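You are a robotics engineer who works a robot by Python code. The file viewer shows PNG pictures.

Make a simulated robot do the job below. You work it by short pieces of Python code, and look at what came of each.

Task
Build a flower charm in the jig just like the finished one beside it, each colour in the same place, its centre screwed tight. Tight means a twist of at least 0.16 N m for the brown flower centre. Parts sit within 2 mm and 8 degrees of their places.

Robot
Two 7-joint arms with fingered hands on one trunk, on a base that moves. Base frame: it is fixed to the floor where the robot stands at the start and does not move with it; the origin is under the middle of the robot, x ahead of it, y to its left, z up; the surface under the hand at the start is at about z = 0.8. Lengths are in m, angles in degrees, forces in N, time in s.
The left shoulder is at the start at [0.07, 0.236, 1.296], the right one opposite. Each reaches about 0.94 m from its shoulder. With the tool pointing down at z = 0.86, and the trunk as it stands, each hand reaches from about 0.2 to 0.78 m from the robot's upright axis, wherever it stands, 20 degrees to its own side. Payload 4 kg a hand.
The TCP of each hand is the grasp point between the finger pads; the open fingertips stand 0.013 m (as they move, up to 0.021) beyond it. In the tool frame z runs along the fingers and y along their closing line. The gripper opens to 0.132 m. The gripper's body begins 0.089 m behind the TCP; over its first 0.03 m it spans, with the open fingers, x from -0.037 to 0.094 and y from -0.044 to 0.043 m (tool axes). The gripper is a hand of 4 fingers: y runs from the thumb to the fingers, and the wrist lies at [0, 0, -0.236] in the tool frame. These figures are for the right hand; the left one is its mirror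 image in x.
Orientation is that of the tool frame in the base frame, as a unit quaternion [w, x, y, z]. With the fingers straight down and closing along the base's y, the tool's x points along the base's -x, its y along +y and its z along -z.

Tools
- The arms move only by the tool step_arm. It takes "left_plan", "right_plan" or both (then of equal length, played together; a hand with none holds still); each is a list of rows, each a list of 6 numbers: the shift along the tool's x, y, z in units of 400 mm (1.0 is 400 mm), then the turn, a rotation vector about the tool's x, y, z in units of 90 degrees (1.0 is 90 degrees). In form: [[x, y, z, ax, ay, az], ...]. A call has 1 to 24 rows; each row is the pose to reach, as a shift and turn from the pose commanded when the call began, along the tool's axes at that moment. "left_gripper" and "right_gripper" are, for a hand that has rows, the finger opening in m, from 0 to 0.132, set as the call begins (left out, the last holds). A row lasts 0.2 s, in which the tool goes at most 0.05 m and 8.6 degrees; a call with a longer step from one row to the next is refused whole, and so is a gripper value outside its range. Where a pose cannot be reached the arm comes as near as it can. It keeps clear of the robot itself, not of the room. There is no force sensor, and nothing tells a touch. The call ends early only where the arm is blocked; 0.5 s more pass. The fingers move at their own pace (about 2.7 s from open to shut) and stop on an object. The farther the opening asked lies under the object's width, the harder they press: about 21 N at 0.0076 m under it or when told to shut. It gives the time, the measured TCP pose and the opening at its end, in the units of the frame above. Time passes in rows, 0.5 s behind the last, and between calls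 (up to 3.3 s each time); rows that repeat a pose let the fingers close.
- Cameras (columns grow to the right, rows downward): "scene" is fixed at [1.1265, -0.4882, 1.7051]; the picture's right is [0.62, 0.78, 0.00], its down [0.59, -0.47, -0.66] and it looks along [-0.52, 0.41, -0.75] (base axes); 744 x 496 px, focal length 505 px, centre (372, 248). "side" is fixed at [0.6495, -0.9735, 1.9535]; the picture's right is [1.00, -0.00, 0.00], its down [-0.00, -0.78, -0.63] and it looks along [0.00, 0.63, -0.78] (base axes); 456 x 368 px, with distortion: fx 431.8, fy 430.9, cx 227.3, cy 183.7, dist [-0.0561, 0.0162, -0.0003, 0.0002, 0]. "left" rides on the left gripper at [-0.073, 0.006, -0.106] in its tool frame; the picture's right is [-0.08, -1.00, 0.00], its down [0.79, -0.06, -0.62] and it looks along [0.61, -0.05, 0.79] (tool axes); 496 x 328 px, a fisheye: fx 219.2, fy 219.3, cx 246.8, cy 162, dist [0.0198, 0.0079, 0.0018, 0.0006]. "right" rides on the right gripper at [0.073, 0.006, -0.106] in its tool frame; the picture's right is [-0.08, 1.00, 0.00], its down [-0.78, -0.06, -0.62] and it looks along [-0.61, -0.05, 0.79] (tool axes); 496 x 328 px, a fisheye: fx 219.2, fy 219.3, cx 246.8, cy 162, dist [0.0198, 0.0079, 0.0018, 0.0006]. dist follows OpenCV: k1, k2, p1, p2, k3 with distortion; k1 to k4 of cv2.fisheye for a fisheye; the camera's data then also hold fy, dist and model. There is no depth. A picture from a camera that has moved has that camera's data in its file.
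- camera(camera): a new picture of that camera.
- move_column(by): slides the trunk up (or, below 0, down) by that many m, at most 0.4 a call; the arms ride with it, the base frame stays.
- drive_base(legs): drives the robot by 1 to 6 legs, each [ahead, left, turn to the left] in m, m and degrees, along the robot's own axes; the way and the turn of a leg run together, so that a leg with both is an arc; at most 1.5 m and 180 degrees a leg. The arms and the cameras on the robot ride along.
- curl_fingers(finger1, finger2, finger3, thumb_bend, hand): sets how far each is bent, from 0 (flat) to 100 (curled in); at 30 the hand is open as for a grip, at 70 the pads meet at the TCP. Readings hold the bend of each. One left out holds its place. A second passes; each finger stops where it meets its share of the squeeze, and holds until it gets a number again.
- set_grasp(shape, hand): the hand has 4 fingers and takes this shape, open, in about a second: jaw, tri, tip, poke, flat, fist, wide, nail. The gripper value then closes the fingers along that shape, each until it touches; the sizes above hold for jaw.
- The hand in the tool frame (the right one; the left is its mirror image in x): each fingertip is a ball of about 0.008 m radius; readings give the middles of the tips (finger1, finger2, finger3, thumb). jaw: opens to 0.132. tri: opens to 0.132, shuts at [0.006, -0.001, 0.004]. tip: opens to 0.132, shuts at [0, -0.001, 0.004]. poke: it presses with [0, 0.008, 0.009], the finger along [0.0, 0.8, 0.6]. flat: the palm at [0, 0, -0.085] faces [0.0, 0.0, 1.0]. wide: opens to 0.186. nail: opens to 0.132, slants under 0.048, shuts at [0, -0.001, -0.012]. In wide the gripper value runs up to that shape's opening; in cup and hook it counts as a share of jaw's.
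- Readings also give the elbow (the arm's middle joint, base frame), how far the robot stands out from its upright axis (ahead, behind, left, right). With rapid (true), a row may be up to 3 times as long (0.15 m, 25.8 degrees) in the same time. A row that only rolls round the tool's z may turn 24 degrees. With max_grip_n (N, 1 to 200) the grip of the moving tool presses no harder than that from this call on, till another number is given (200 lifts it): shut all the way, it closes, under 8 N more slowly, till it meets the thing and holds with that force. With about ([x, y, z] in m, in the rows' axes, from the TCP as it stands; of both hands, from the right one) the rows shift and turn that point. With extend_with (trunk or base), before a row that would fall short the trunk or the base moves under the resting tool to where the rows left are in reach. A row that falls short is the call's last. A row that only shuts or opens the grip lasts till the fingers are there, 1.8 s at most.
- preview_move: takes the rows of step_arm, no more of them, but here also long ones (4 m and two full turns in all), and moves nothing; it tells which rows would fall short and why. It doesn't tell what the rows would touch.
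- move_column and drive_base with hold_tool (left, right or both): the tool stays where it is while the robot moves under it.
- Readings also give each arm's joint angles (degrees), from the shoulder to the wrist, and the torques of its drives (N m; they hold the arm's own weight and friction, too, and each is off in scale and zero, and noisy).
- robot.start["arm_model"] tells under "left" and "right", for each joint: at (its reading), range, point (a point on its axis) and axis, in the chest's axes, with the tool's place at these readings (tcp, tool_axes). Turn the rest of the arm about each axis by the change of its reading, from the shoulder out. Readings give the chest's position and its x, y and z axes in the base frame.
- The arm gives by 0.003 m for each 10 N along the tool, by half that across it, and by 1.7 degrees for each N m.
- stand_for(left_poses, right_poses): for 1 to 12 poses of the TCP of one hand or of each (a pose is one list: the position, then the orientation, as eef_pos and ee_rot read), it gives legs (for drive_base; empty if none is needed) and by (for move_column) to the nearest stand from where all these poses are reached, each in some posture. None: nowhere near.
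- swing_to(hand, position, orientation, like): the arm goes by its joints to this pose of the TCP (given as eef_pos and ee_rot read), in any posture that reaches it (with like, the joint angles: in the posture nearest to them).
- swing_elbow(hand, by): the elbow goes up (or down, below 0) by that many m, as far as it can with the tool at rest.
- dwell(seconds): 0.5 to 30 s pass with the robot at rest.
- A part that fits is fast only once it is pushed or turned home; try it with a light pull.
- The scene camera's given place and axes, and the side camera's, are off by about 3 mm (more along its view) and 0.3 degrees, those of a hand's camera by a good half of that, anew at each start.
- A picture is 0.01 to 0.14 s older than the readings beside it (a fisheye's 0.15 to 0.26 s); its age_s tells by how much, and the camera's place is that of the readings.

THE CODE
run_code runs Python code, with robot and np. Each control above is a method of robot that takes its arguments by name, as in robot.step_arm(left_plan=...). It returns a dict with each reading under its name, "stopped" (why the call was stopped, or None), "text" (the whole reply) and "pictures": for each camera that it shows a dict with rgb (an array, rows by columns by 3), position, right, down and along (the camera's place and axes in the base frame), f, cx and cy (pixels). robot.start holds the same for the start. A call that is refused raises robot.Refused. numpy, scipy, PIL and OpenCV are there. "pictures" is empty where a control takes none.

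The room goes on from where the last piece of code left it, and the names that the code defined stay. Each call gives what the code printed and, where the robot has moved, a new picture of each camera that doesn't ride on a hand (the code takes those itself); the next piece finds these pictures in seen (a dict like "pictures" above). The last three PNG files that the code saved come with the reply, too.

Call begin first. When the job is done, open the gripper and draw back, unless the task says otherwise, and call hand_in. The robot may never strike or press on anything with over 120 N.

Request:
begin()

```text
The code runs in /workdir/runs/start0.
time_s: 0.0
left_eef_pos: [0.3575, 0.4303, 1.0881]
left_ee_rot: [-0.001, 0.0, 1.0, 0.0]
left_finger_gap: 0.1318
left_shape: jaw
left_bend: [30.0, 30.0, 30.0, 30.0]
left_fingertips: [[-0.0229, 0.0744, 0.0058], [-0.0004, 0.0745, 0.0054], [0.0235, 0.0743, 0.0055], [-0.0004, -0.0764, 0.0043]]
left_joint angles: [111.3, -20.2, 89.2, 128.7, 83.6, 20.5, -109.8]
left_joint torques: [16.21, -0.49, -9.11, -2.6, -0.1, -0.06, -0.17]
left_elbow: [0.3834, 0.1442, 1.4172]
right_eef_pos: [0.4083, -0.0317, 1.1063]
right_ee_rot: [0.0, 0.0, 1.0, 0.0]
right_finger_gap: 0.1317
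right_shape: jaw
right_bend: [30.0, 30.0, 30.0, 30.0]
right_fingertips: [[0.0237, 0.074, 0.0047], [-0.0003, 0.074, 0.0046], [-0.023, 0.0739, 0.0041], [-0.0003, -0.0751, 0.0042]]
right_joint angles: [114.4, 19.0, -92.9, 117.5, -83.7, 22.6, 99.2]
right_joint torques: [18.46, 1.38, 8.39, -4.58, 0.07, 0.07, -0.04]
right_elbow: [0.3758, -0.3181, 1.4354]
trunk travel left (down, up): [-0.775, 0.165]
robot x, y, heading: [-0.0008, -0.0024, -0.2]
stands out: [0.465, 0.288, 0.514, 0.378]
chest position: [0.0043, 0.0, 1.2961]
chest axes: [[1.0, 0.0, -0.0034], [0.0, 1.0, -0.0005], [0.0034, 0.0005, 1.0]]
at 0 s; pictures: scene, side
```

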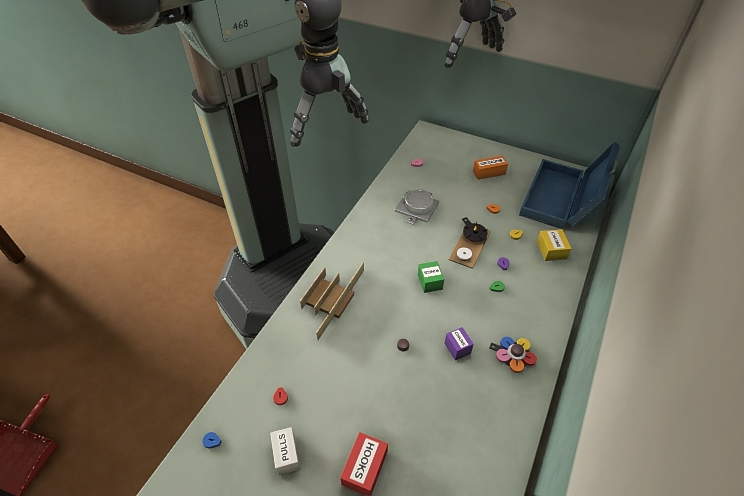

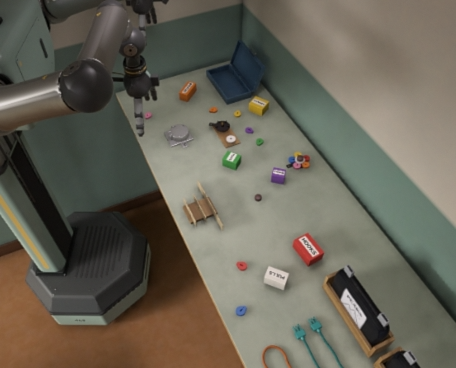

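```python
from PIL import Image
import cv2, json
print(robot.start.keys())
print({k:v for k,v in robot.start['pictures']['scene'].items() if k!='rgb'})
def save(rgb,name,box=None,s=1):
    im=Image.fromarray(np.asarray(rgb).astype(np.uint8))
    if box: im=im.crop(box)
    if s!=1: im=im.resize((int(im.width*s),int(im.height*s)),Image.BICUBIC)
    im.save(name)
sc=robot.start['pictures']['scene']
save(sc['rgb'],'a.png',(380,130,620,400),4)
r=robot.camera(camera='right'); print(r.keys()); 
print({k:v for k,v in r['pictures']['right'].items() if k!='rgb'})
save(r['pictures']['right']['rgb'],'b.png',None,2)
l=robot.camera(camera='left')
save(l['pictures']['left']['rgb'],'c.png',None,2)
print(robot.start['arm_model'])
```

```text
dict_keys(['stopped', 'text', 'time_s', 'left_eef_pos', 'left_ee_rot', 'left_finger_gap', 'left_shape', 'left_bend', 'left_fingertips', 'left_joint angles', 'left_joint torques', 'left_elbow', 'right_eef_pos', 'right_ee_rot', 'right_finger_gap', 'right_shape', 'right_bend', 'right_fingertips', 'right_joint angles', 'right_joint torques', 'right_elbow', 'trunk travel left (down, up)', 'robot x, y, heading', 'stands out', 'chest position', 'chest axes', 'pictures', 'arm_model'])
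{'position': array([ 1.1265, -0.4882,  1.7051]), 'right': array([0.6205, 0.7842, 0.    ]), 'down': array([ 0.589 , -0.466 , -0.6603]), 'along': array([-0.5178,  0.4097, -0.751 ]), 'f': 505.2, 'cx': 372.0, 'cy': 248.0, 'age_s': 0.035}
dict_keys(['stopped', 'text', 'taken', 'pictures'])
{'position': array([ 0.3369, -0.0255,  1.2121]), 'right': array([0.0767, 0.9971, 0.001 ]), 'down': array([ 0.7863, -0.0612,  0.6148]), 'along': array([ 0.6131, -0.0464, -0.7887]), 'f': 219.2, 'cx': 246.8, 'cy': 162.0, 'fy': 219.3, 'dist': array([0.0198, 0.0079, 0.0018, 0.0006]), 'model': 'fisheye', 'age_s': 0.16}
{'left': {'at': [111.26, -20.2, 89.16, 128.68, 83.65, 20.51, -109.78], 'range': [[-66.0, 170.0], [-23.0, 147.0], [-147.0, 147.0], [2.0, 144.0], [-84.0, 84.0], [-115.0, 115.0], [-172.0, 172.0]], 'point': [[0.0656, 0.1617, 0.0006], [0.0656, 0.2349, 0.0006], [0.1566, 0.1989, 0.0364], [0.3789, 0.1444, 0.1242], [0.3226, 0.42, 0.106], [0.3489, 0.4294, 0.0326], [0.3492, 0.4294, -0.0224]], 'axis': [[0.0, -1.0, -0.0005], [-0.3657, -0.0004, 0.9307], [-0.8735, 0.3454, -0.3431], [-0.3704, -0.0142, 0.9288], [-0.8793, -0.3168, -0.3555], [-0.3384, 0.941, -0.0015], [-0.0057, -0.0005, 1.0]], 'slides': [False, False, False, False, False, False, False], 'tcp': [0.3503, 0.4295, -0.2037], 'tool_axes': [[-1.0, 0.0, -0.0057], [0.0, 1.0, 0.0005], [0.0057, 0.0005, -1.0]]}, 'right': {'at': [114.35, 19.0, -92.89, 117.47, -83.67, 22.63, 99.17], 'range': [[-66.0, 170.0], [-23.0, 147.0], [-147.0, 147.0], [2.0, 144.0], [-84.0, 84.0], [-115.0, 115.0], [-172.0, 172.0]], 'point': [[0.0656, -0.1628, 0.0004], [0.0656, -0.2361, 0.0004], [0.1552, -0.27, 0.0413], [0.3742, -0.3196, 0.1396], [0.3704, -0.0382, 0.1234], [0.4006, -0.0333, 0.0511], [0.4009, -0.0333, -0.0039]], 'axis': [[0.0, -1.0, -0.0005], [0.4155, 0.0004, -0.9096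], [0.86, -0.3258, 0.3927], [-0.4, 0.0473, 0.9153], [0.9092, 0.1464, 0.3898], [-0.1589, 0.9873, -0.0001], [0.0053, 0.0007, -1.0]], 'slides': [False, False, False, False, False, False, False], 'tcp': [0.4019, -0.0332, -0.1852], 'tool_axes': [[-1.0, 0.0004, -0.0053], [0.0004, 1.0, 0.0007], [0.0053, 0.0007, -1.0]]}}
at 0 s; pictures: a.png, b.png, c.png
```

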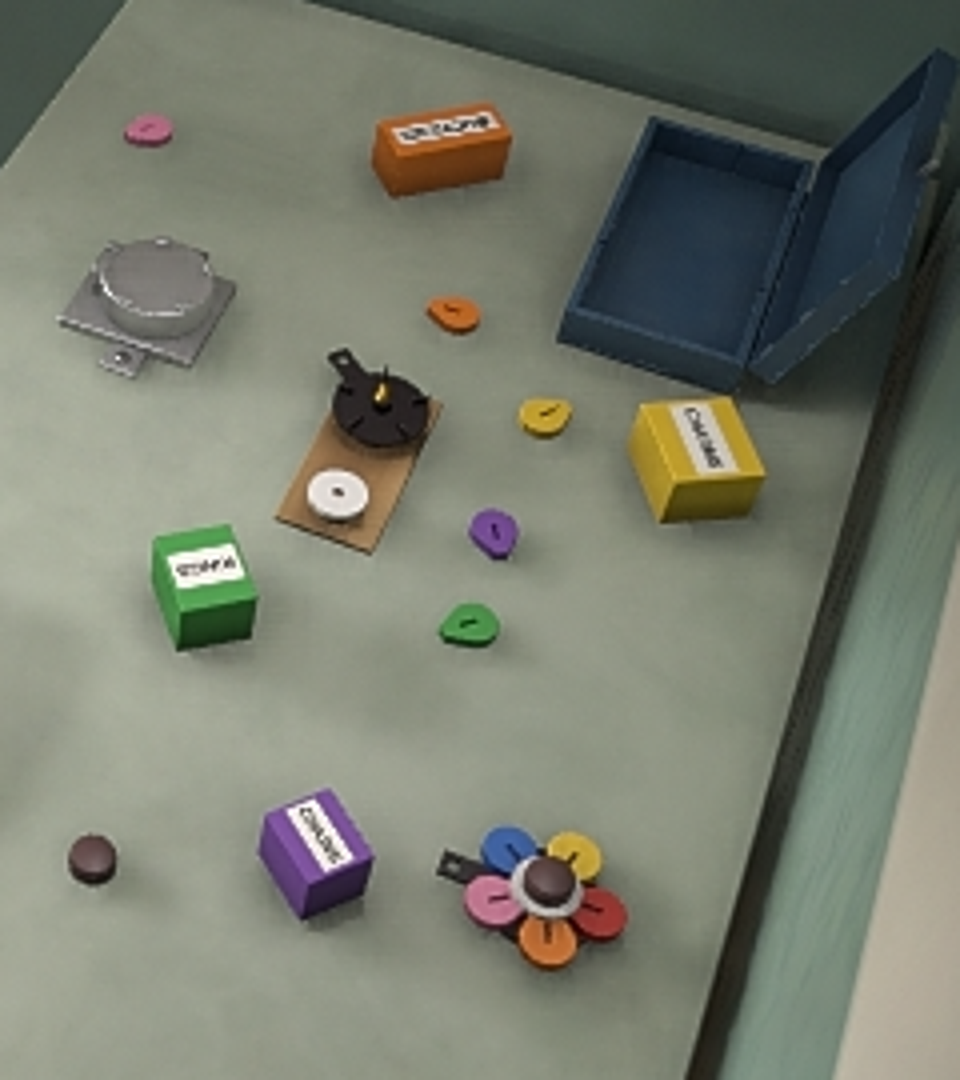

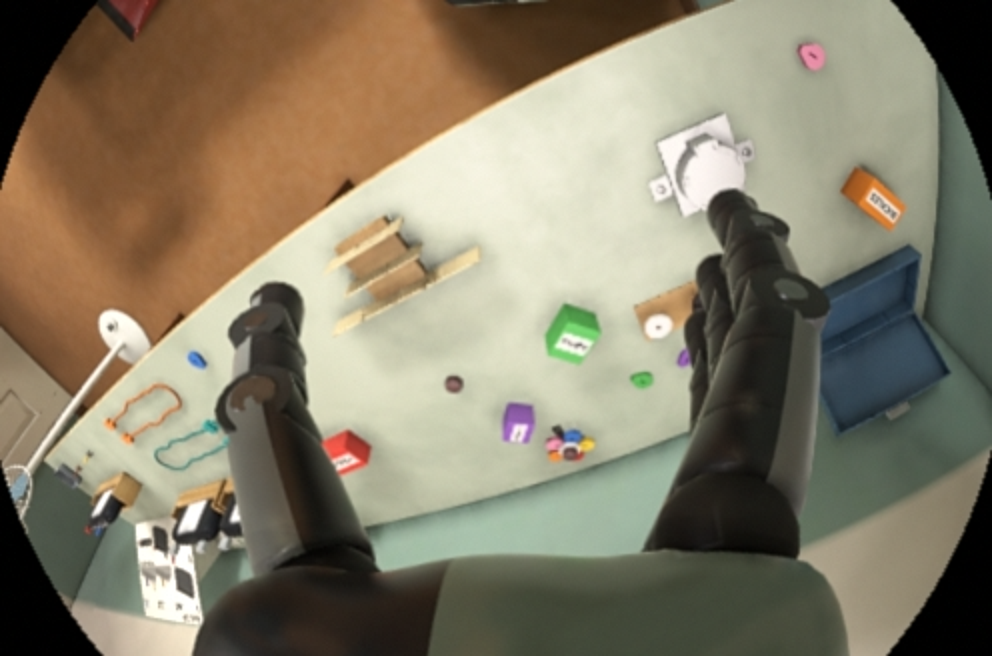

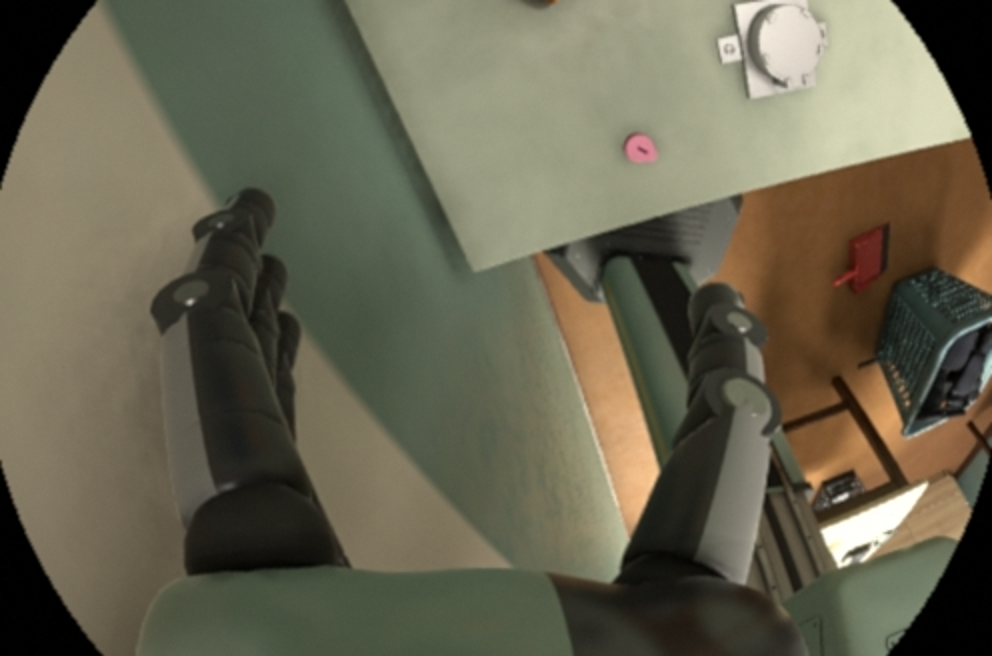

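```python
from scipy.spatial.transform import Rotation as Rot
import time
def ray(p,u,v):
    fx=p['f']; fy=p.get('fy',fx)
    pt=np.array([[[u,v]]],float)
    K=np.array([[fx,0,p['cx']],[0,fy,p['cy']],[0,0,1]])
    if p.get('model')=='fisheye':
        xd=(u-p['cx'])/fx; yd=(v-p['cy'])/fy; td=np.hypot(xd,yd); k=p['dist']; t=td
        for i in range(20):
            t=td/(1+k[0]*t**2+k[1]*t**4+k[2]*t**6+k[3]*t**8)
        d=np.array([np.sin(t)*xd/max(td,1e-9),np.sin(t)*yd/max(td,1e-9),np.cos(t)])
    elif 'dist' in p:
        q=cv2.undistortPoints(pt,K,np.array(p['dist']))[0,0]; d=np.array([q[0],q[1],1])
    else:
        d=np.array([(u-p['cx'])/fx,(v-p['cy'])/fy,1])
    w=d[0]*np.array(p['right'])+d[1]*np.array(p['down'])+d[2]*np.array(p['along'])
    return w/np.linalg.norm(w)
def hit(p,u,v,z):
    d=ray(p,u,v); o=np.array(p['position']); return o+d*(z-o[2])/d[2]
def proj(p,X):
    X=np.atleast_2d(np.array(X,float))-np.array(p['position'])
    c=np.stack([X@p['right'],X@p['down'],X@p['along']],1)
    fx=p['f']; fy=p.get('fy',fx)
    if p.get('model')=='fisheye':
        r=np.hypot(c[:,0],c[:,1]); t=np.arctan2(r,c[:,2]); k=p['dist']
        td=t*(1+k[0]*t**2+k[1]*t**4+k[2]*t**6+k[3]*t**8); s=td/np.maximum(r,1e-12)
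        return np.stack([p['cx']+fx*s*c[:,0],p['cy']+fy*s*c[:,1]],1)
    x=c[:,0]/c[:,2]; y=c[:,1]/c[:,2]
    if 'dist' in p:
        k1,k2,p1,p2,k3=p['dist']; r2=x*x+y*y; g=1+k1*r2+k2*r2**2+k3*r2**3
        x,y=x*g+2*p1*x*y+p2*(r2+2*x*x), y*g+p1*(r2+2*y*y)+2*p2*x*y
    return np.stack([p['cx']+fx*x,p['cy']+fy*y],1)
def tri(obs):
    A=np.zeros((3,3)); b=np.zeros(3)
    for p,u,v in obs:
        d=ray(p,u,v); M=np.eye(3)-np.outer(d,d); A+=M; b+=M@np.array(p['position'])
    X=np.linalg.solve(A,b)
    return X,[np.round(proj(p,X)[0]-[u,v],2).tolist() for p,u,v in obs]
def ortho(p,c,half,z,res=0.0002,grid=0.01):
    # top view: image up = +x, image left = +y
    n=int(2*half/res)
    a=(np.arange(n)-(n-1)/2)*res
    xx,yy=np.meshgrid(c[0]-a,c[1]-a,indexing='ij')
    P=np.stack([xx.ravel(),yy.ravel(),np.full(n*n,z)],1)
    uv=proj(p,P).astype(np.float32)
    im=cv2.remap(np.ascontiguousarray(p['rgb']),uv[:,0].reshape(n,n),uv[:,1].reshape(n,n),cv2.INTER_CUBIC)
    if grid:
        for x in np.arange(np.ceil((c[0]-half)/grid)*grid,c[0]+half,grid):
            r=int(round((c[0]-x)/res+(n-1)/2)); cv2.putText(im,'%.0f'%(x*1000),(2,r+4),0,0.4,(255,255,0),1)
            for y in np.arange(np.ceil((c[1]-half)/grid)*grid,c[1]+half,grid):
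                cc=int(round((c[1]-y)/res+(n-1)/2)); cv2.circle(im,(cc,r),1,(0,255,255),-1)
        for y in np.arange(np.ceil((c[1]-half)/grid)*grid,c[1]+half,grid):
            cc=int(round((c[1]-y)/res+(n-1)/2)); cv2.putText(im,'%.0f'%(y*1000),(cc-12,12),0,0.4,(255,255,0),1)
    return im
np.set_printoptions(precision=4,suppress=True,linewidth=160)
sd=robot.start['pictures']['side']; r0=r['pictures']['right']; l0=l['pictures']['left']
things=dict(pink=(417,162),jig=(419,200),orange=(493,208),yellow=(516,234),purple=(503,263),green=(497,286),base=(475,231),washer=(464,254),model=(517,352),centre=(403,344),red=(281,396),blue=(211,440),greenbox=(431,277),purplebox=(459,345),rack=(330,298),pulls=(285,452),hooks=(364,464),orangebox=(490,168),ybox=(554,246))
for k,v in things.items(): print(k,hit(sc,*v,0.805), proj(sd,hit(sc,*v,0.805)))
print(tri([(sc,417,162),(r0,406,28),(l0,320.5,74)]))
print(tri([(sc,497,286),(r0,321,190)]))
print(tri([(sc,211,440),(r0,98.5,180),(sd,241,311)]))
Image.fromarray(ortho(sc,(0.55,-0.05),0.55,0.8,0.001,0.05)).save('a.png')
```

```text
pink [0.3332 0.2995 0.805 ] [[146.2259 114.3727]]
jig [0.4516 0.2009 0.805 ] [[174.3681 131.8738]]
orange [0.5908 0.3291 0.805 ] [[211.8652 109.1273]]
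yellow [0.6876 0.3056 0.805 ] [[236.342  113.0792]]
purple [0.73   0.2117 0.805 ] [[247.8964 129.7347]]
green [0.7668 0.1511 0.805 ] [[258.3309 141.1509]]
base [0.6187 0.2346 0.805 ] [[218.6388 125.5861]]
washer [0.6546 0.1606 0.805 ] [[228.073  139.3594]]
model [0.9048 0.0586 0.805 ] [[298.1008 159.6463]]
centre [ 0.7488 -0.109   0.805 ] [[256.6072 197.1182]]
red [ 0.6909 -0.3625  0.805 ] [[240.8593 265.2801]]
blue [ 0.6848 -0.5038  0.805 ] [[239.7101 310.7967]]
greenbox [0.657  0.0532 0.805 ] [[228.8207 160.8536]]
purplebox [ 0.8211 -0.0214  0.805 ] [[276.3754 176.862 ]]
rack [ 0.563  -0.1592  0.805 ] [[200.226  209.5135]]
pulls [ 0.7844 -0.4117  0.805 ] [[273.4338 280.3361]]
hooks [ 0.8863 -0.3157  0.805 ] [[304.8009 251.2695]]
orangebox [0.4774 0.4401 0.805 ] [[185.0156  91.283 ]]
ybox [0.7698 0.3466 0.805 ] [[256.7431 106.1539]]
(array([0.3414, 0.2922, 0.809 ]), [[0.07, 1.37], [1.71, -0.04], [0.72, 0.88]])
(array([0.7671, 0.148 , 0.8056]), [[-0.79, 0.63], [0.71, 0.34]])
(array([ 0.6876, -0.5022,  0.8027]), [[1.81, 1.19], [-1.14, -0.27], [-0.31, -0.41]])
at 0 s; pictures: a.png
```

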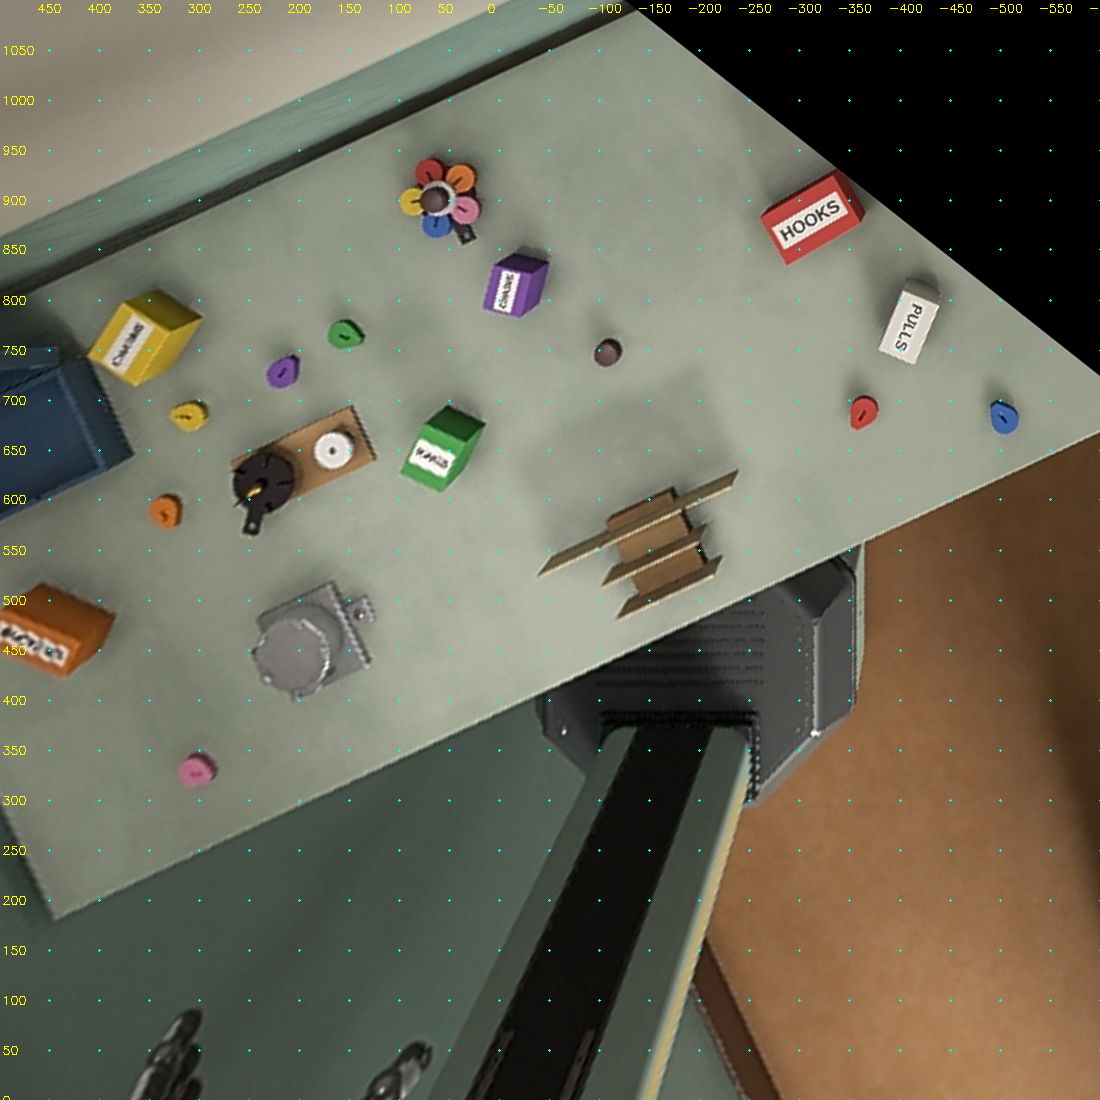

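```python
S={'last':robot.start}
def q2R(q): return Rot.from_quat([q[1],q[2],q[3],q[0]])
def R2q(R):
    x,y,z,w=R.as_quat(); return [w,x,y,z]
DOWN=q2R([0,0,1,0])
def ori(yaw=0,pitch=0,roll=0):
    # yaw about base z; pitch about tool y; roll about tool x
    return Rot.from_euler('z',yaw,degrees=True)*DOWN*Rot.from_euler('y',pitch,degrees=True)*Rot.from_euler('x',roll,degrees=True)
def pose(h,rd=None):
    rd=rd or S['last']; return np.array(rd[h+'_eef_pos'],float),q2R(rd[h+'_ee_rot'])
def upd(rd):
    if 'right_eef_pos' in rd: S['last']=rd
    if rd.get('stopped'): print('STOPPED:',rd['stopped'])
    return rd
def relrow(p0,R0,p,R):
    return list(R0.inv().apply(np.array(p)-p0)/0.4)+list((R0.inv()*R).as_rotvec(degrees=True)/90)
def prev(h,p,R):
    p0,R0=pose(h)
    return robot.preview_move(**{h+'_plan':[relrow(p0,R0,p,R)]})['text']
def yawof(R):
    y=R.apply([0,1,0]); return np.degrees(np.arctan2(-y[0],y[1]))
def show(h):
    rd=S['last']; p,R=pose(h)
    print(h,'t',rd['time_s'],'p',p,'yaw %.1f'%yawof(R),'z-axis',R.apply([0,0,1]),'gap',rd[h+'_finger_gap'],'J',rd[h+'_joint angles'],'elb',rd[h+'_elbow'])
print(prev('right',(0.45,0.17,0.90),ori(0)))
print(prev('right',(0.45,0.17,0.90),ori(45)))
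print(prev('right',(0.6,0.2,0.90),ori(45)))
print(prev('left',(0.6,0.2,0.90),ori(0)))
print(prev('right',(0.8,0.0,0.90),ori(0,-30)))
```

```text
every row is in reach
right fingertips at the last pose, as now bent (base frame): [[0.427, 0.243, 0.897], [0.45, 0.243, 0.897], [0.473, 0.243, 0.897], [0.45, 0.094, 0.898]]
every row is in reach
right fingertips at the last pose, as now bent (base frame): [[0.381, 0.205, 0.897], [0.398, 0.221, 0.897], [0.414, 0.238, 0.897], [0.503, 0.116, 0.898]]
right hand would fall short: row 1 (row 1: joint 2 at its end (1 is at the shoulder); short by 0.077 m and 10.0 degrees; no clear posture reaches the last pose from here; it does with the base 0.071 m ahead and 0.071 to the left; it does with the tool turned by [11.0, -11.0, 0.0] degrees about the base axes; with extend_with the robot looks for a place from which the rows are in reach)
right fingertips at the last pose, as now bent (base frame): [[0.531, 0.235, 0.897], [0.548, 0.251, 0.897], [0.564, 0.268, 0.897], [0.653, 0.146, 0.898]]
left hand would fall short: row 1 (row 1: the arm would meet the robot's body; short by 0.18 m and 0.0 degrees; another posture of the arm reaches the last pose; with extend_with the robot looks for a place from which the rows are in reach)
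left fingertips at the last pose, as now bent (base frame): [[0.622, 0.274, 0.897], [0.599, 0.274, 0.897], [0.576, 0.274, 0.897], [0.599, 0.124, 0.898]]
every row is in reach
right fingertips at the last pose, as now bent (base frame): [[0.782, 0.073, 0.886], [0.802, 0.073, 0.897], [0.822, 0.073, 0.909], [0.802, -0.076, 0.898]]
at 0 s; pictures: scene, side
```

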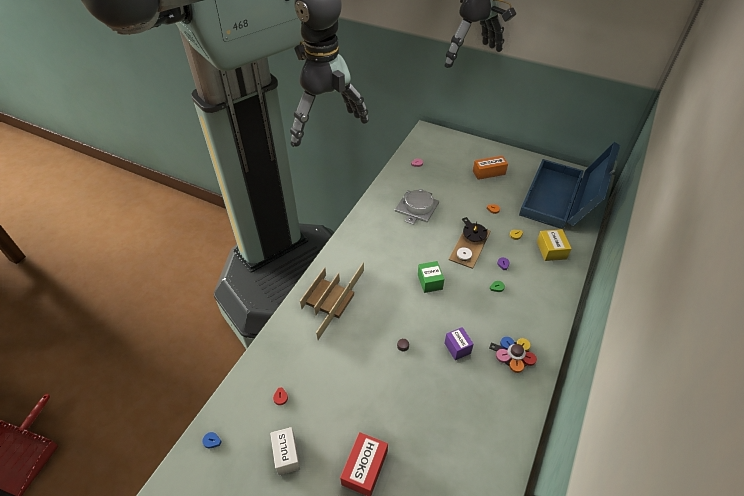

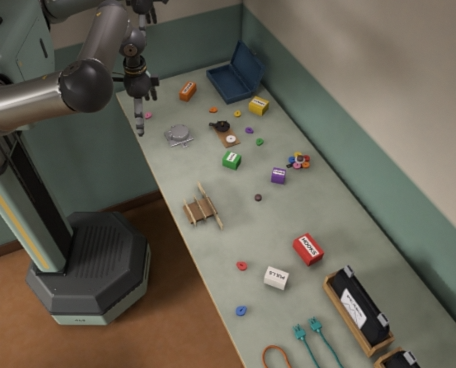

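```python
from scipy.spatial.transform import Slerp
CMD={h:pose(h) for h in ('left','right')}
def goto(h,p=None,R=None,step=0.03,dstep=7,grip=None,hold=0,maxn=None,quiet=False,**kw):
    p0,R0=CMD[h]
    p=p0.copy() if p is None else np.array(p,float); R=R0 if R is None else R
    rv=(R0.inv()*R).as_rotvec(degrees=True)
    ang=np.linalg.norm(rv)
    n=int(max(1,np.ceil(np.linalg.norm(p-p0)/step-1e-9),np.ceil(ang/dstep-1e-9)))
    path=[(p0+(p-p0)*(i/n),R0*Rot.from_rotvec(rv*i/n,degrees=True)) for i in range(1,n+1)]+[(p,R)]*hold
    return run_path(h,path,grip=grip,maxn=maxn,quiet=quiet,**kw)
def run_path(h,path,grip=None,maxn=None,quiet=False,**kw):
    while path:
        ch=path[:24]; path=path[24:]
        pc,Rc=CMD[h]
        a={h+'_plan':[relrow(pc,Rc,pp,RR) for pp,RR in ch]}
        if grip is not None: a[h+'_gripper']=float(grip); grip=None
        if maxn is not None: a['max_grip_n']=maxn; maxn=None
        a.update(kw)
        rd=upd(robot.step_arm(**a))
        CMD[h]=ch[-1]
        pm,Rm=pose(h)
        e=pm-CMD[h][0]; ea=np.degrees((CMD[h][1].inv()*Rm).magnitude())
        if rd.get('stopped') or 'short' in rd['text']:
            print(rd['text'][:600]); print('err',e,ea); S['bad']=True; CMD[h]=(pm,Rm); return rd
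    S['bad']=False
    if not quiet: print('err mm',np.round(e*1000,1),'deg %.2f'%ea,end=' | '); show(h)
    return rd
PICS={}
def snap(h,name=None,wait=0):
    if wait: upd(robot.dwell(seconds=wait))
    p=robot.camera(camera=h)['pictures'][h]
    p['rd']=S['last']
    if name: PICS[name]=p
    return p
rd=goto('right',(0.48,0.17,0.92),ori(0),hold=1)
print(rd['text'])
p=snap('right','jig1'); save(p['rgb'],'a.png',None,2)
Image.fromarray(ortho(p,(0.46,0.19),0.08,0.825)).save('b.png')
```

```text
err mm [ 0.3 -0.1  2. ] deg 0.11 | right t 3.5 p [0.4803 0.1699 0.922 ] yaw -0.0 z-axis [ 0.    -0.002 -1.   ] gap 0.1317 J [100.1, -20.9, -117.1, 67.7, -64.5, 20.0, 90.8] elb [0.3808, -0.0862, 1.3342]
time_s: 3.5
left_eef_pos: [0.3574, 0.4306, 1.0879]
left_ee_rot: [-0.001, 0.0, 1.0, -0.001]
left_finger_gap: 0.1318
left_shape: jaw
left_bend: [30.0, 30.0, 30.0, 30.0]
left_fingertips: [[-0.0229, 0.0744, 0.0058], [-0.0004, 0.0745, 0.0054], [0.0235, 0.0743, 0.0055], [-0.0004, -0.0764, 0.0043]]
left_joint angles: [111.3, -20.3, 89.1, 128.8, 83.7, 20.7, -109.7]
left_joint torques: [16.17, -0.45, -9.01, -2.63, -0.12, -0.1, -0.17]
left_elbow: [0.384, 0.1415, 1.4185]
right_eef_pos: [0.4803, 0.1699, 0.922]
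right_ee_rot: [0.0, 0.0, 1.0, -0.001]
right_finger_gap: 0.1317
right_shape: jaw
right_bend: [30.0, 30.0, 30.0, 30.0]
right_fingertips: [[0.0237, 0.074, 0.0047], [-0.0003, 0.074, 0.0046], [-0.023, 0.0739, 0.0041], [-0.0003, -0.0751, 0.0042]]
right_joint angles: [100.1, -20.9, -117.1, 67.7, -64.5, 20.0, 90.8]
right_joint torques: [19.8, 4.01, 6.96, -3.78, 0.07, 0.0, 0.01]
right_elbow: [0.3808, -0.0862, 1.3342]
right joints allow a turn about the tool's z of: [90.0, -40.0]
trunk travel left (down, up): [-0.775, 0.165]
robot x, y, heading: [-0.0008, -0.0024, -0.2]
stands out: [0.521, 0.288, 0.514, 0.308]
chest position: [0.0044, 0.0011, 1.2947]
chest axes: [[1.0, 0.0, -0.0036], [0.0, 1.0, -0.0014], [0.0036, 0.0014, 1.0]]
at 3 s; pictures: scene, side, a.png, b.png
```

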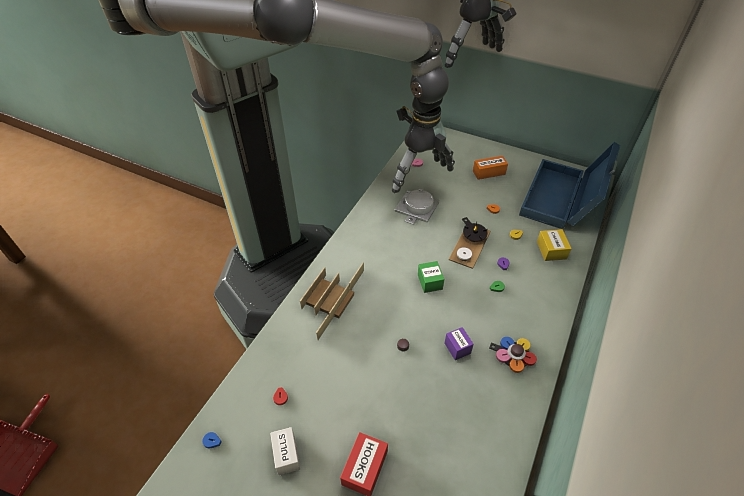

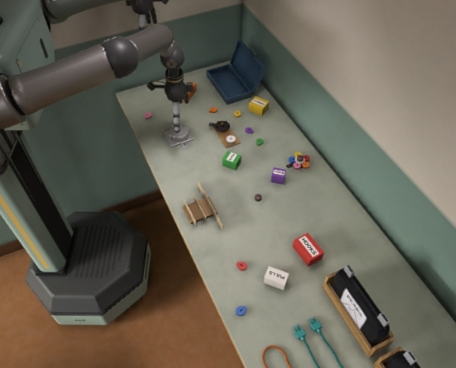

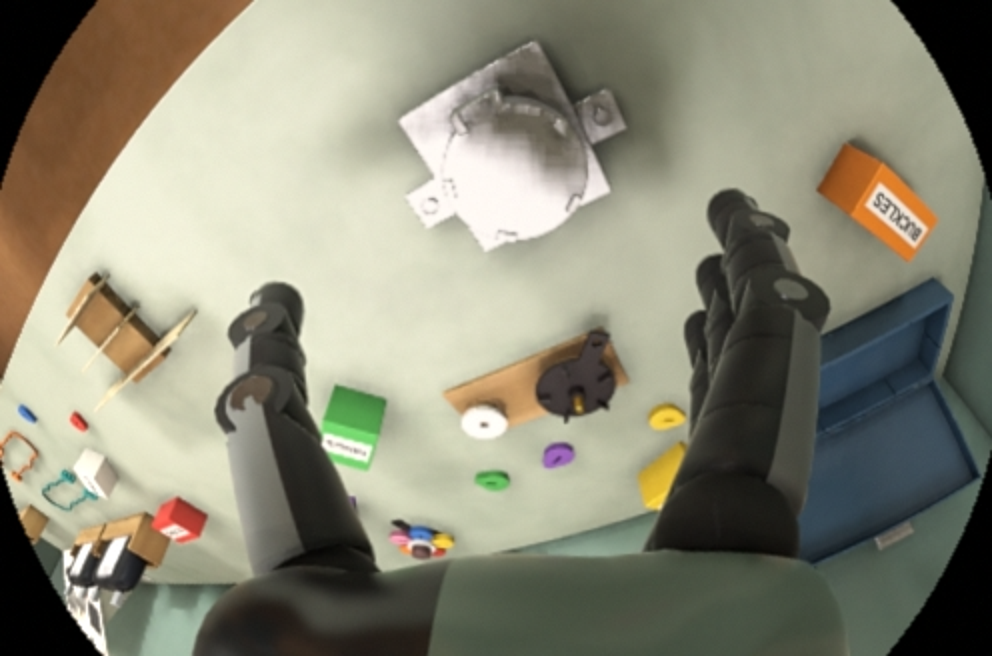

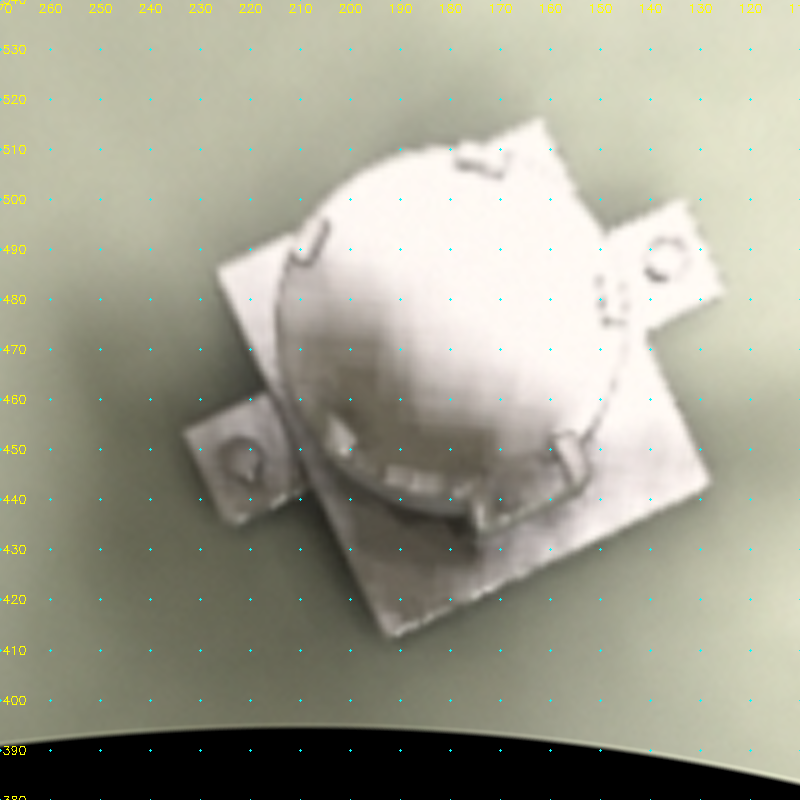

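```python
U=np.array([np.cos(np.radians(25)),np.sin(np.radians(25)),0]); V=np.array([-U[1],U[0],0])
X,e=tri([(sc,658,91),(sd,243,5)]); print('corner',X,e,X@U,X@V)
for uv in [(420,121),(137,495),(245,353)]:
    X=hit(sc,*uv,0.8); print(X,X@U,X@V)
for uv in [(541/2,253/2),(560/2,320/2),(600/2,440/2)]:
    X=hit(l0,*uv,0.0); print('floor/wall',X,X@U,X@V)
print(prev('right',(0.78,0.03,0.93),ori(20,0)))
print(prev('right',(0.78,0.03,0.93),ori(20,-15)))
print(prev('right',(0.83,0.03,0.93),ori(20,-30)))
```

```text
corner [0.7165 0.6805 1.0602] [[-1.45, 2.15], [0.04, -1.39]] 0.9369432857258901 0.3139952084916507
[0.1875 0.4422 0.8   ] 0.35682292490427064 0.3215095750346531
[ 0.6895 -0.6424  0.8   ] 0.35342383058608523 -0.8735849171038617
[ 0.5647 -0.3703  0.8   ] 0.3552667831904169 -0.5742360804542257
floor/wall [-0.215   0.2355  0.    ] -0.09533610977457062 0.30431693167187207
floor/wall [-0.4712  0.1321  0.    ] -0.3712722297134651 0.3188503390188356
floor/wall [-1.1492 -0.1835  0.    ] -1.1191037240134545 0.3193612934129503
right hand would fall short: row 1 (row 1: joint 2 at its end (1 is at the shoulder); short by 0.195 m and 11.0 degrees; no clear posture reaches the last pose from here; it does with the base 0.2 m ahead and 0.0 to the left; it does with the tool turned by [10.0, -28.0, 0.0] degrees about the base axes; with extend_with the robot looks for a place from which the rows are in reach)
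right fingertips at the last pose, as now bent (base frame): [[0.733, 0.091, 0.924], [0.754, 0.099, 0.924], [0.776, 0.106, 0.924], [0.805, -0.041, 0.925]]
right hand would fall short: row 1 (row 1: joint 2, 3 at its end (1 is at the shoulder); short by 0.044 m and 3.0 degrees; another posture of the arm reaches the last pose; with extend_with the robot looks for a place from which the rows are in reach)
right fingertips at the last pose, as now bent (base frame): [[0.735, 0.091, 0.918], [0.755, 0.099, 0.924], [0.776, 0.107, 0.93], [0.806, -0.041, 0.925]]
right hand would fall short: row 1 (row 1: joint 3 at its end (1 is at the shoulder); short by 0.013 m and 1.0 degrees; another posture of the arm reaches the last pose; with extend_with the robot looks for a place from which the rows are in reach)
right fingertips at the last pose, as now bent (base frame): [[0.788, 0.093, 0.913], [0.807, 0.099, 0.925], [0.825, 0.106, 0.936], [0.857, -0.041, 0.925]]
at 3 s; pictures: scene, side
```

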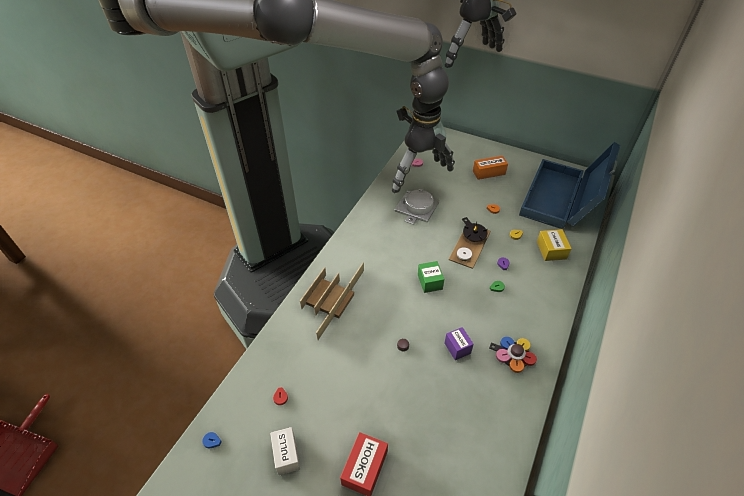

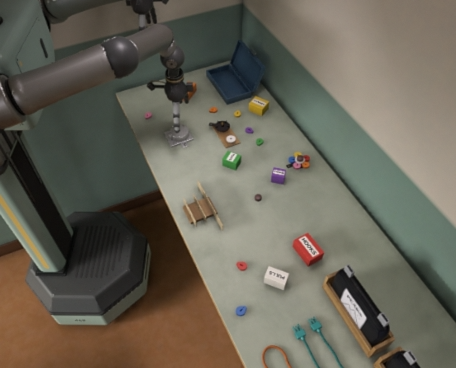

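```python
def uv_(X): return np.round([X@U,X@V,X[2]],3)
for uv in [(349/2,181/2),(180/2,315/2),(130/2,35/2),(120/2,335/2)]:
    print(uv,uv_(hit(r0,*uv,0.0)))
for uv in [(45,398),(55,445),(18,258)]: print('scene',uv,uv_(hit(sc,*uv,0.0)))
rd=goto('right',(0.40,-0.05,1.10),ori(0),hold=0)
rd=goto('right',(0.30,-0.20,1.08),ori(0),hold=1)
p=snap('right','floor'); save(p['rgb'],'a.png',None,2)
```

```text
(174.5, 90.5) [ 0.442 -0.737  0.   ]
(90.0, 157.5) [ 0.445 -1.726  0.   ]
(65.0, 17.5) [-0.391 -1.043  0.   ]
(60.0, 167.5) [ 0.317 -2.181  0.   ]
scene (45, 398) [-0.58  -0.738  0.   ]
scene (55, 445) [-0.412 -0.839  0.   ]
scene (18, 258) [-1.229 -0.333  0.   ]
err mm [-0.8 -1.8  2. ] deg 0.16 | right t 6.0 p [ 0.3992 -0.0518  1.102 ] yaw 0.0 z-axis [ 0.002  0.002 -1.   ] gap 0.1317 J [124.4, 21.2, -104.2, 122.7, -71.1, 26.0, 101.9] elb [0.3556, -0.333, 1.4772]
time_s: 8.4
left_eef_pos: [0.3567, 0.4291, 1.0892]
left_ee_rot: [-0.001, 0.0, 1.0, 0.0]
left_finger_gap: 0.1318
left_shape: jaw
left_bend: [30.0, 30.0, 30.0, 30.0]
left_fingertips: [[-0.0229, 0.0744, 0.0058], [-0.0004, 0.0745, 0.0054], [0.0235, 0.0743, 0.0055], [-0.0004, -0.0764, 0.0043]]
left_joint angles: [111.3, -20.2, 89.1, 128.6, 83.7, 20.6, -109.7]
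left_joint torques: [16.12, -0.56, -9.34, -2.38, -0.09, -0.04, -0.23]
left_elbow: [0.3836, 0.1429, 1.4173]
right_eef_pos: [0.3317, -0.1541, 1.0876]
right_ee_rot: [0.0, 0.0, 1.0, 0.0]
right_finger_gap: 0.1317
right_shape: jaw
right_bend: [30.0,
err [0.0317 0.0459 0.0076] 0.0
at 8 s; pictures: scene, side, a.png
```

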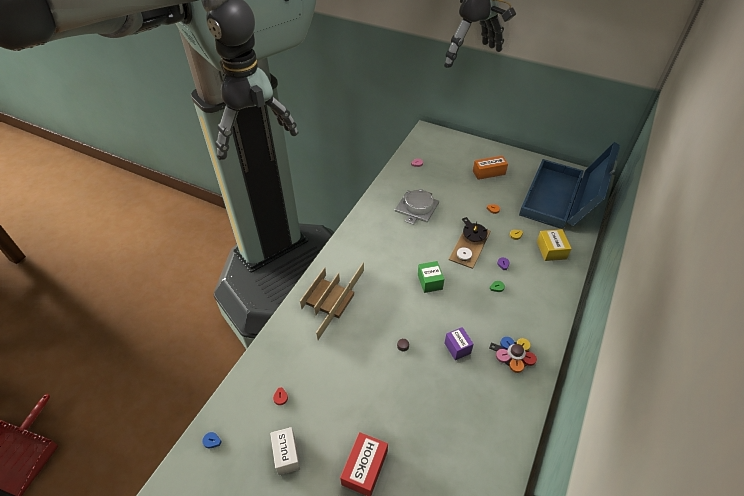

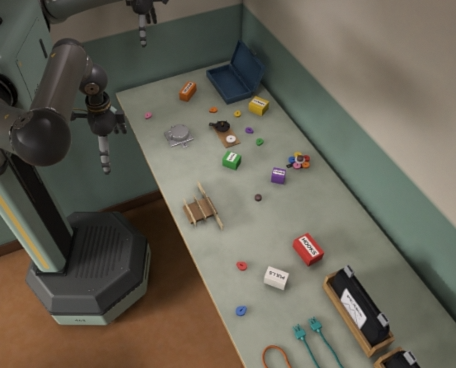

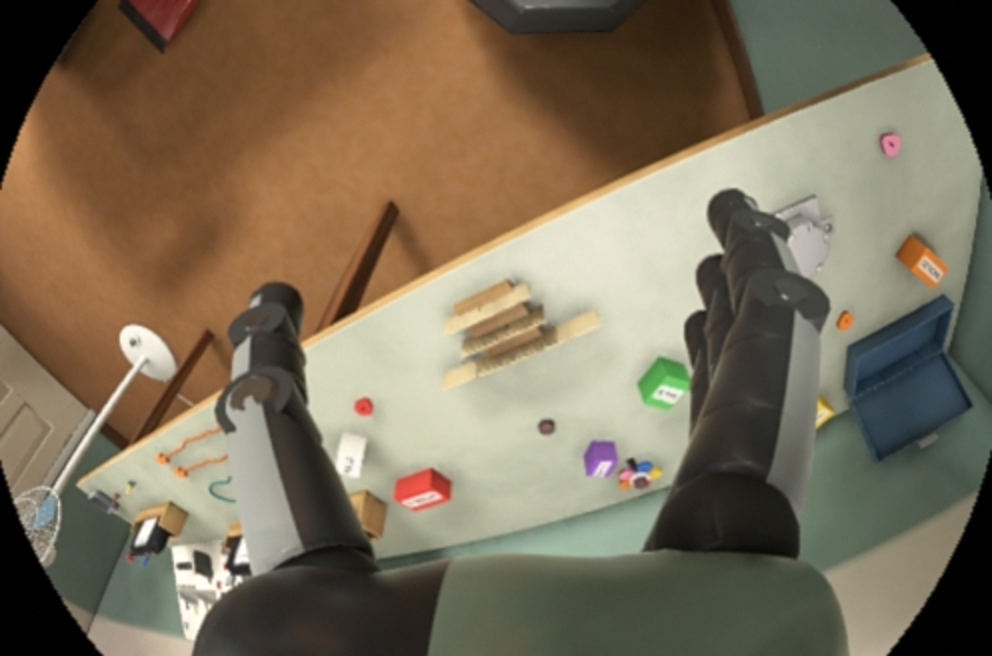

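```python
def tail(rd):
    return '\n'.join(l for l in rd['text'].split('\n') if not (l.startswith('left_') or l.startswith('right_') or l.startswith('chest')))
print(tail(rd)); show('right')
def run_path(h,path,grip=None,maxn=None,quiet=False,**kw):
    while path:
        ch=path[:24]; path=path[24:]
        pc,Rc=CMD[h]
        a={h+'_plan':[relrow(pc,Rc,pp,RR) for pp,RR in ch]}
        if grip is not None: a[h+'_gripper']=float(grip); grip=None
        if maxn is not None: a['max_grip_n']=maxn; maxn=None
        a.update(kw)
        rd=upd(robot.step_arm(**a))
        CMD[h]=ch[-1]
        pm,Rm=pose(h)
        e=pm-CMD[h][0]; ea=np.degrees((CMD[h][1].inv()*Rm).magnitude())
        if rd.get('stopped') or 'short' in rd['text']:
            print(tail(rd)); print('err',e,ea); show(h); CMD[h]=(pm,Rm); raise RuntimeError('move fell short / stopped')
    if not quiet: print('err mm',np.round(e*1000,1),'deg %.2f'%ea,end=' | '); show(h)
    return rd
def resync():
    for h in ('left','right'): CMD[h]=pose(h)
def drive(legs,**kw):
    rd=upd(robot.drive_base(legs=legs,**kw)); resync(); print(tail(rd)); return rd
d=-0.33*V
rd=drive([[d[0],d[1],0]])
rd=drive([[0,0,25]])
show('left'); show('right')
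```

```text
time_s: 8.4
right hand out of reach, approached as far as the arm can: row 5 (row 5: joint 4, 5 at its end (1 is at the shoulder); short by 0.006 m and 0.0 degrees)
right joints allow a turn about the tool's z of: [60.0, -270.0]
trunk travel left (down, up): [-0.775, 0.165]
robot x, y, heading: [-0.0008, -0.0024, -0.2]
stands out: [0.465, 0.288, 0.513, 0.509]
right t 8.4 p [ 0.3317 -0.1541  1.0876] yaw -0.0 z-axis [ 0.  0. -1.] gap 0.1317 J [116.7, 41.5, -92.9, 144.3, -82.1, 23.6, 104.0] elb [0.3233, -0.4407, 1.4201]
time_s: 10.8
trunk travel left (down, up): [-0.775, 0.165]
robot x, y, heading: [0.1355, -0.2966, -0.0]
stands out: [0.464, 0.288, 0.515, 0.507]
time_s: 12.3
trunk travel left (down, up): [-0.775, 0.165]
robot x, y, heading: [0.137, -0.3019, 25.5]
stands out: [0.465, 0.288, 0.514, 0.507]
left t 12.3 p [0.2793 0.2453 1.0876] yaw 25.4 z-axis [ 0.0028 -0.0035 -1.    ] gap 0.1318 J [111.3, -20.1, 89.1, 128.6, 83.7, 20.6, -109.7] elb [0.4215, -0.0031, 1.4202]
right t 12.3 p [ 0.504  -0.2956  1.0877] yaw 25.2 z-axis [-0.003  -0.0048 -1.    ] gap 0.1317 J [116.7, 41.4, -92.9, 144.3, -82.1, 23.6, 104.0] elb [0.6185, -0.5617, 1.4222]
at 12 s; pictures: scene, side
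```

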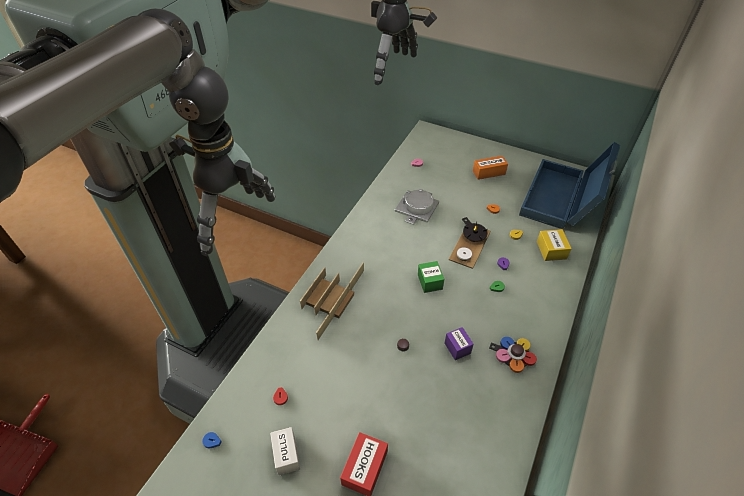

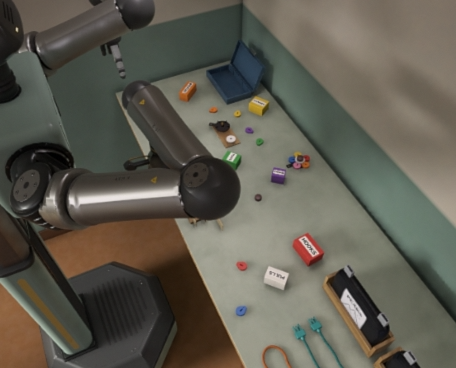

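```python
rd=drive([[0.09,0,0]])
M=np.array([0.902,0.060,0.815])
for du,pit in [(-0.06,0),(-0.03,-15),(0,-20)]:
    P=M+du*U; P[2]=0.90
    print(du,pit,prev('right',P,ori(25,pit)).split('\n')[0])
print(ori(25,-15).apply([0,0,1]))
```

```text
time_s: 14.1
trunk travel left (down, up): [-0.774, 0.166]
robot x, y, heading: [0.2206, -0.2613, 25.1]
stands out: [0.465, 0.288, 0.513, 0.509]
-0.06 0 right hand would fall short: row 1 (row 1: joint 3 at its end (1 is at the shoulder); short by 0.011 m and 0.0 degrees; another posture of the arm reaches the last pose; with extend_with the robot looks for a place from which the rows are in reach)
-0.03 -15 every row is in reach
0 -20 every row is in reach
[ 0.2346  0.1094 -0.9659]
at 14 s; pictures: scene, side
```

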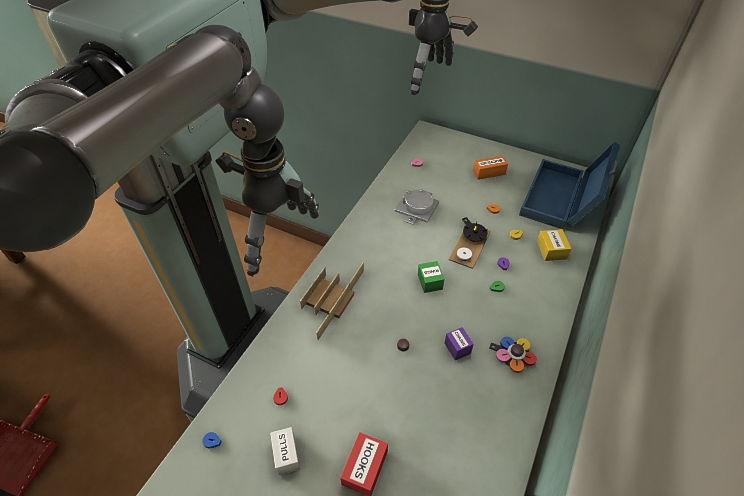

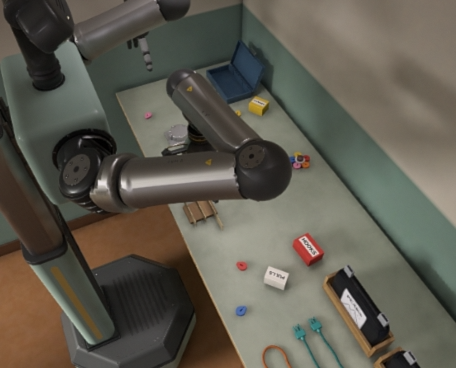

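```python
P=M-0.03*U; P[2]=1.0
goto('right',P-0.1*U,ori(25,-10))
P[2]=0.89
goto('right',P,ori(25,-12),hold=1)
p=snap('right','model1'); save(p['rgb'],'a.png',None,2)
Image.fromarray(ortho(p,(0.902,0.06),0.06,0.812,0.00015)).save('b.png')
```

```text
err mm [-2.5 -0.9 -1.2] deg 0.35 | right t 17.1 p [0.7817 0.0042 0.9988] yaw 25.0 z-axis [ 0.1564  0.0674 -0.9854] gap 0.1317 J [109.0, 2.8, -118.9, 77.9, -64.1, 14.5, 76.3] elb [0.6815, -0.292, 1.397]
err mm [ 0.8 -2.7  0.3] deg 0.43 | right t 19.5 p [0.8756 0.0446 0.8903] yaw 24.9 z-axis [ 0.188   0.0804 -0.9789] gap 0.1317 J [89.9, -12.4, -129.6, 33.0, -58.0, 22.2, 56.4] elb [0.6451, -0.2133, 1.2703]
at 19 s; pictures: scene, side, a.png, b.png
```

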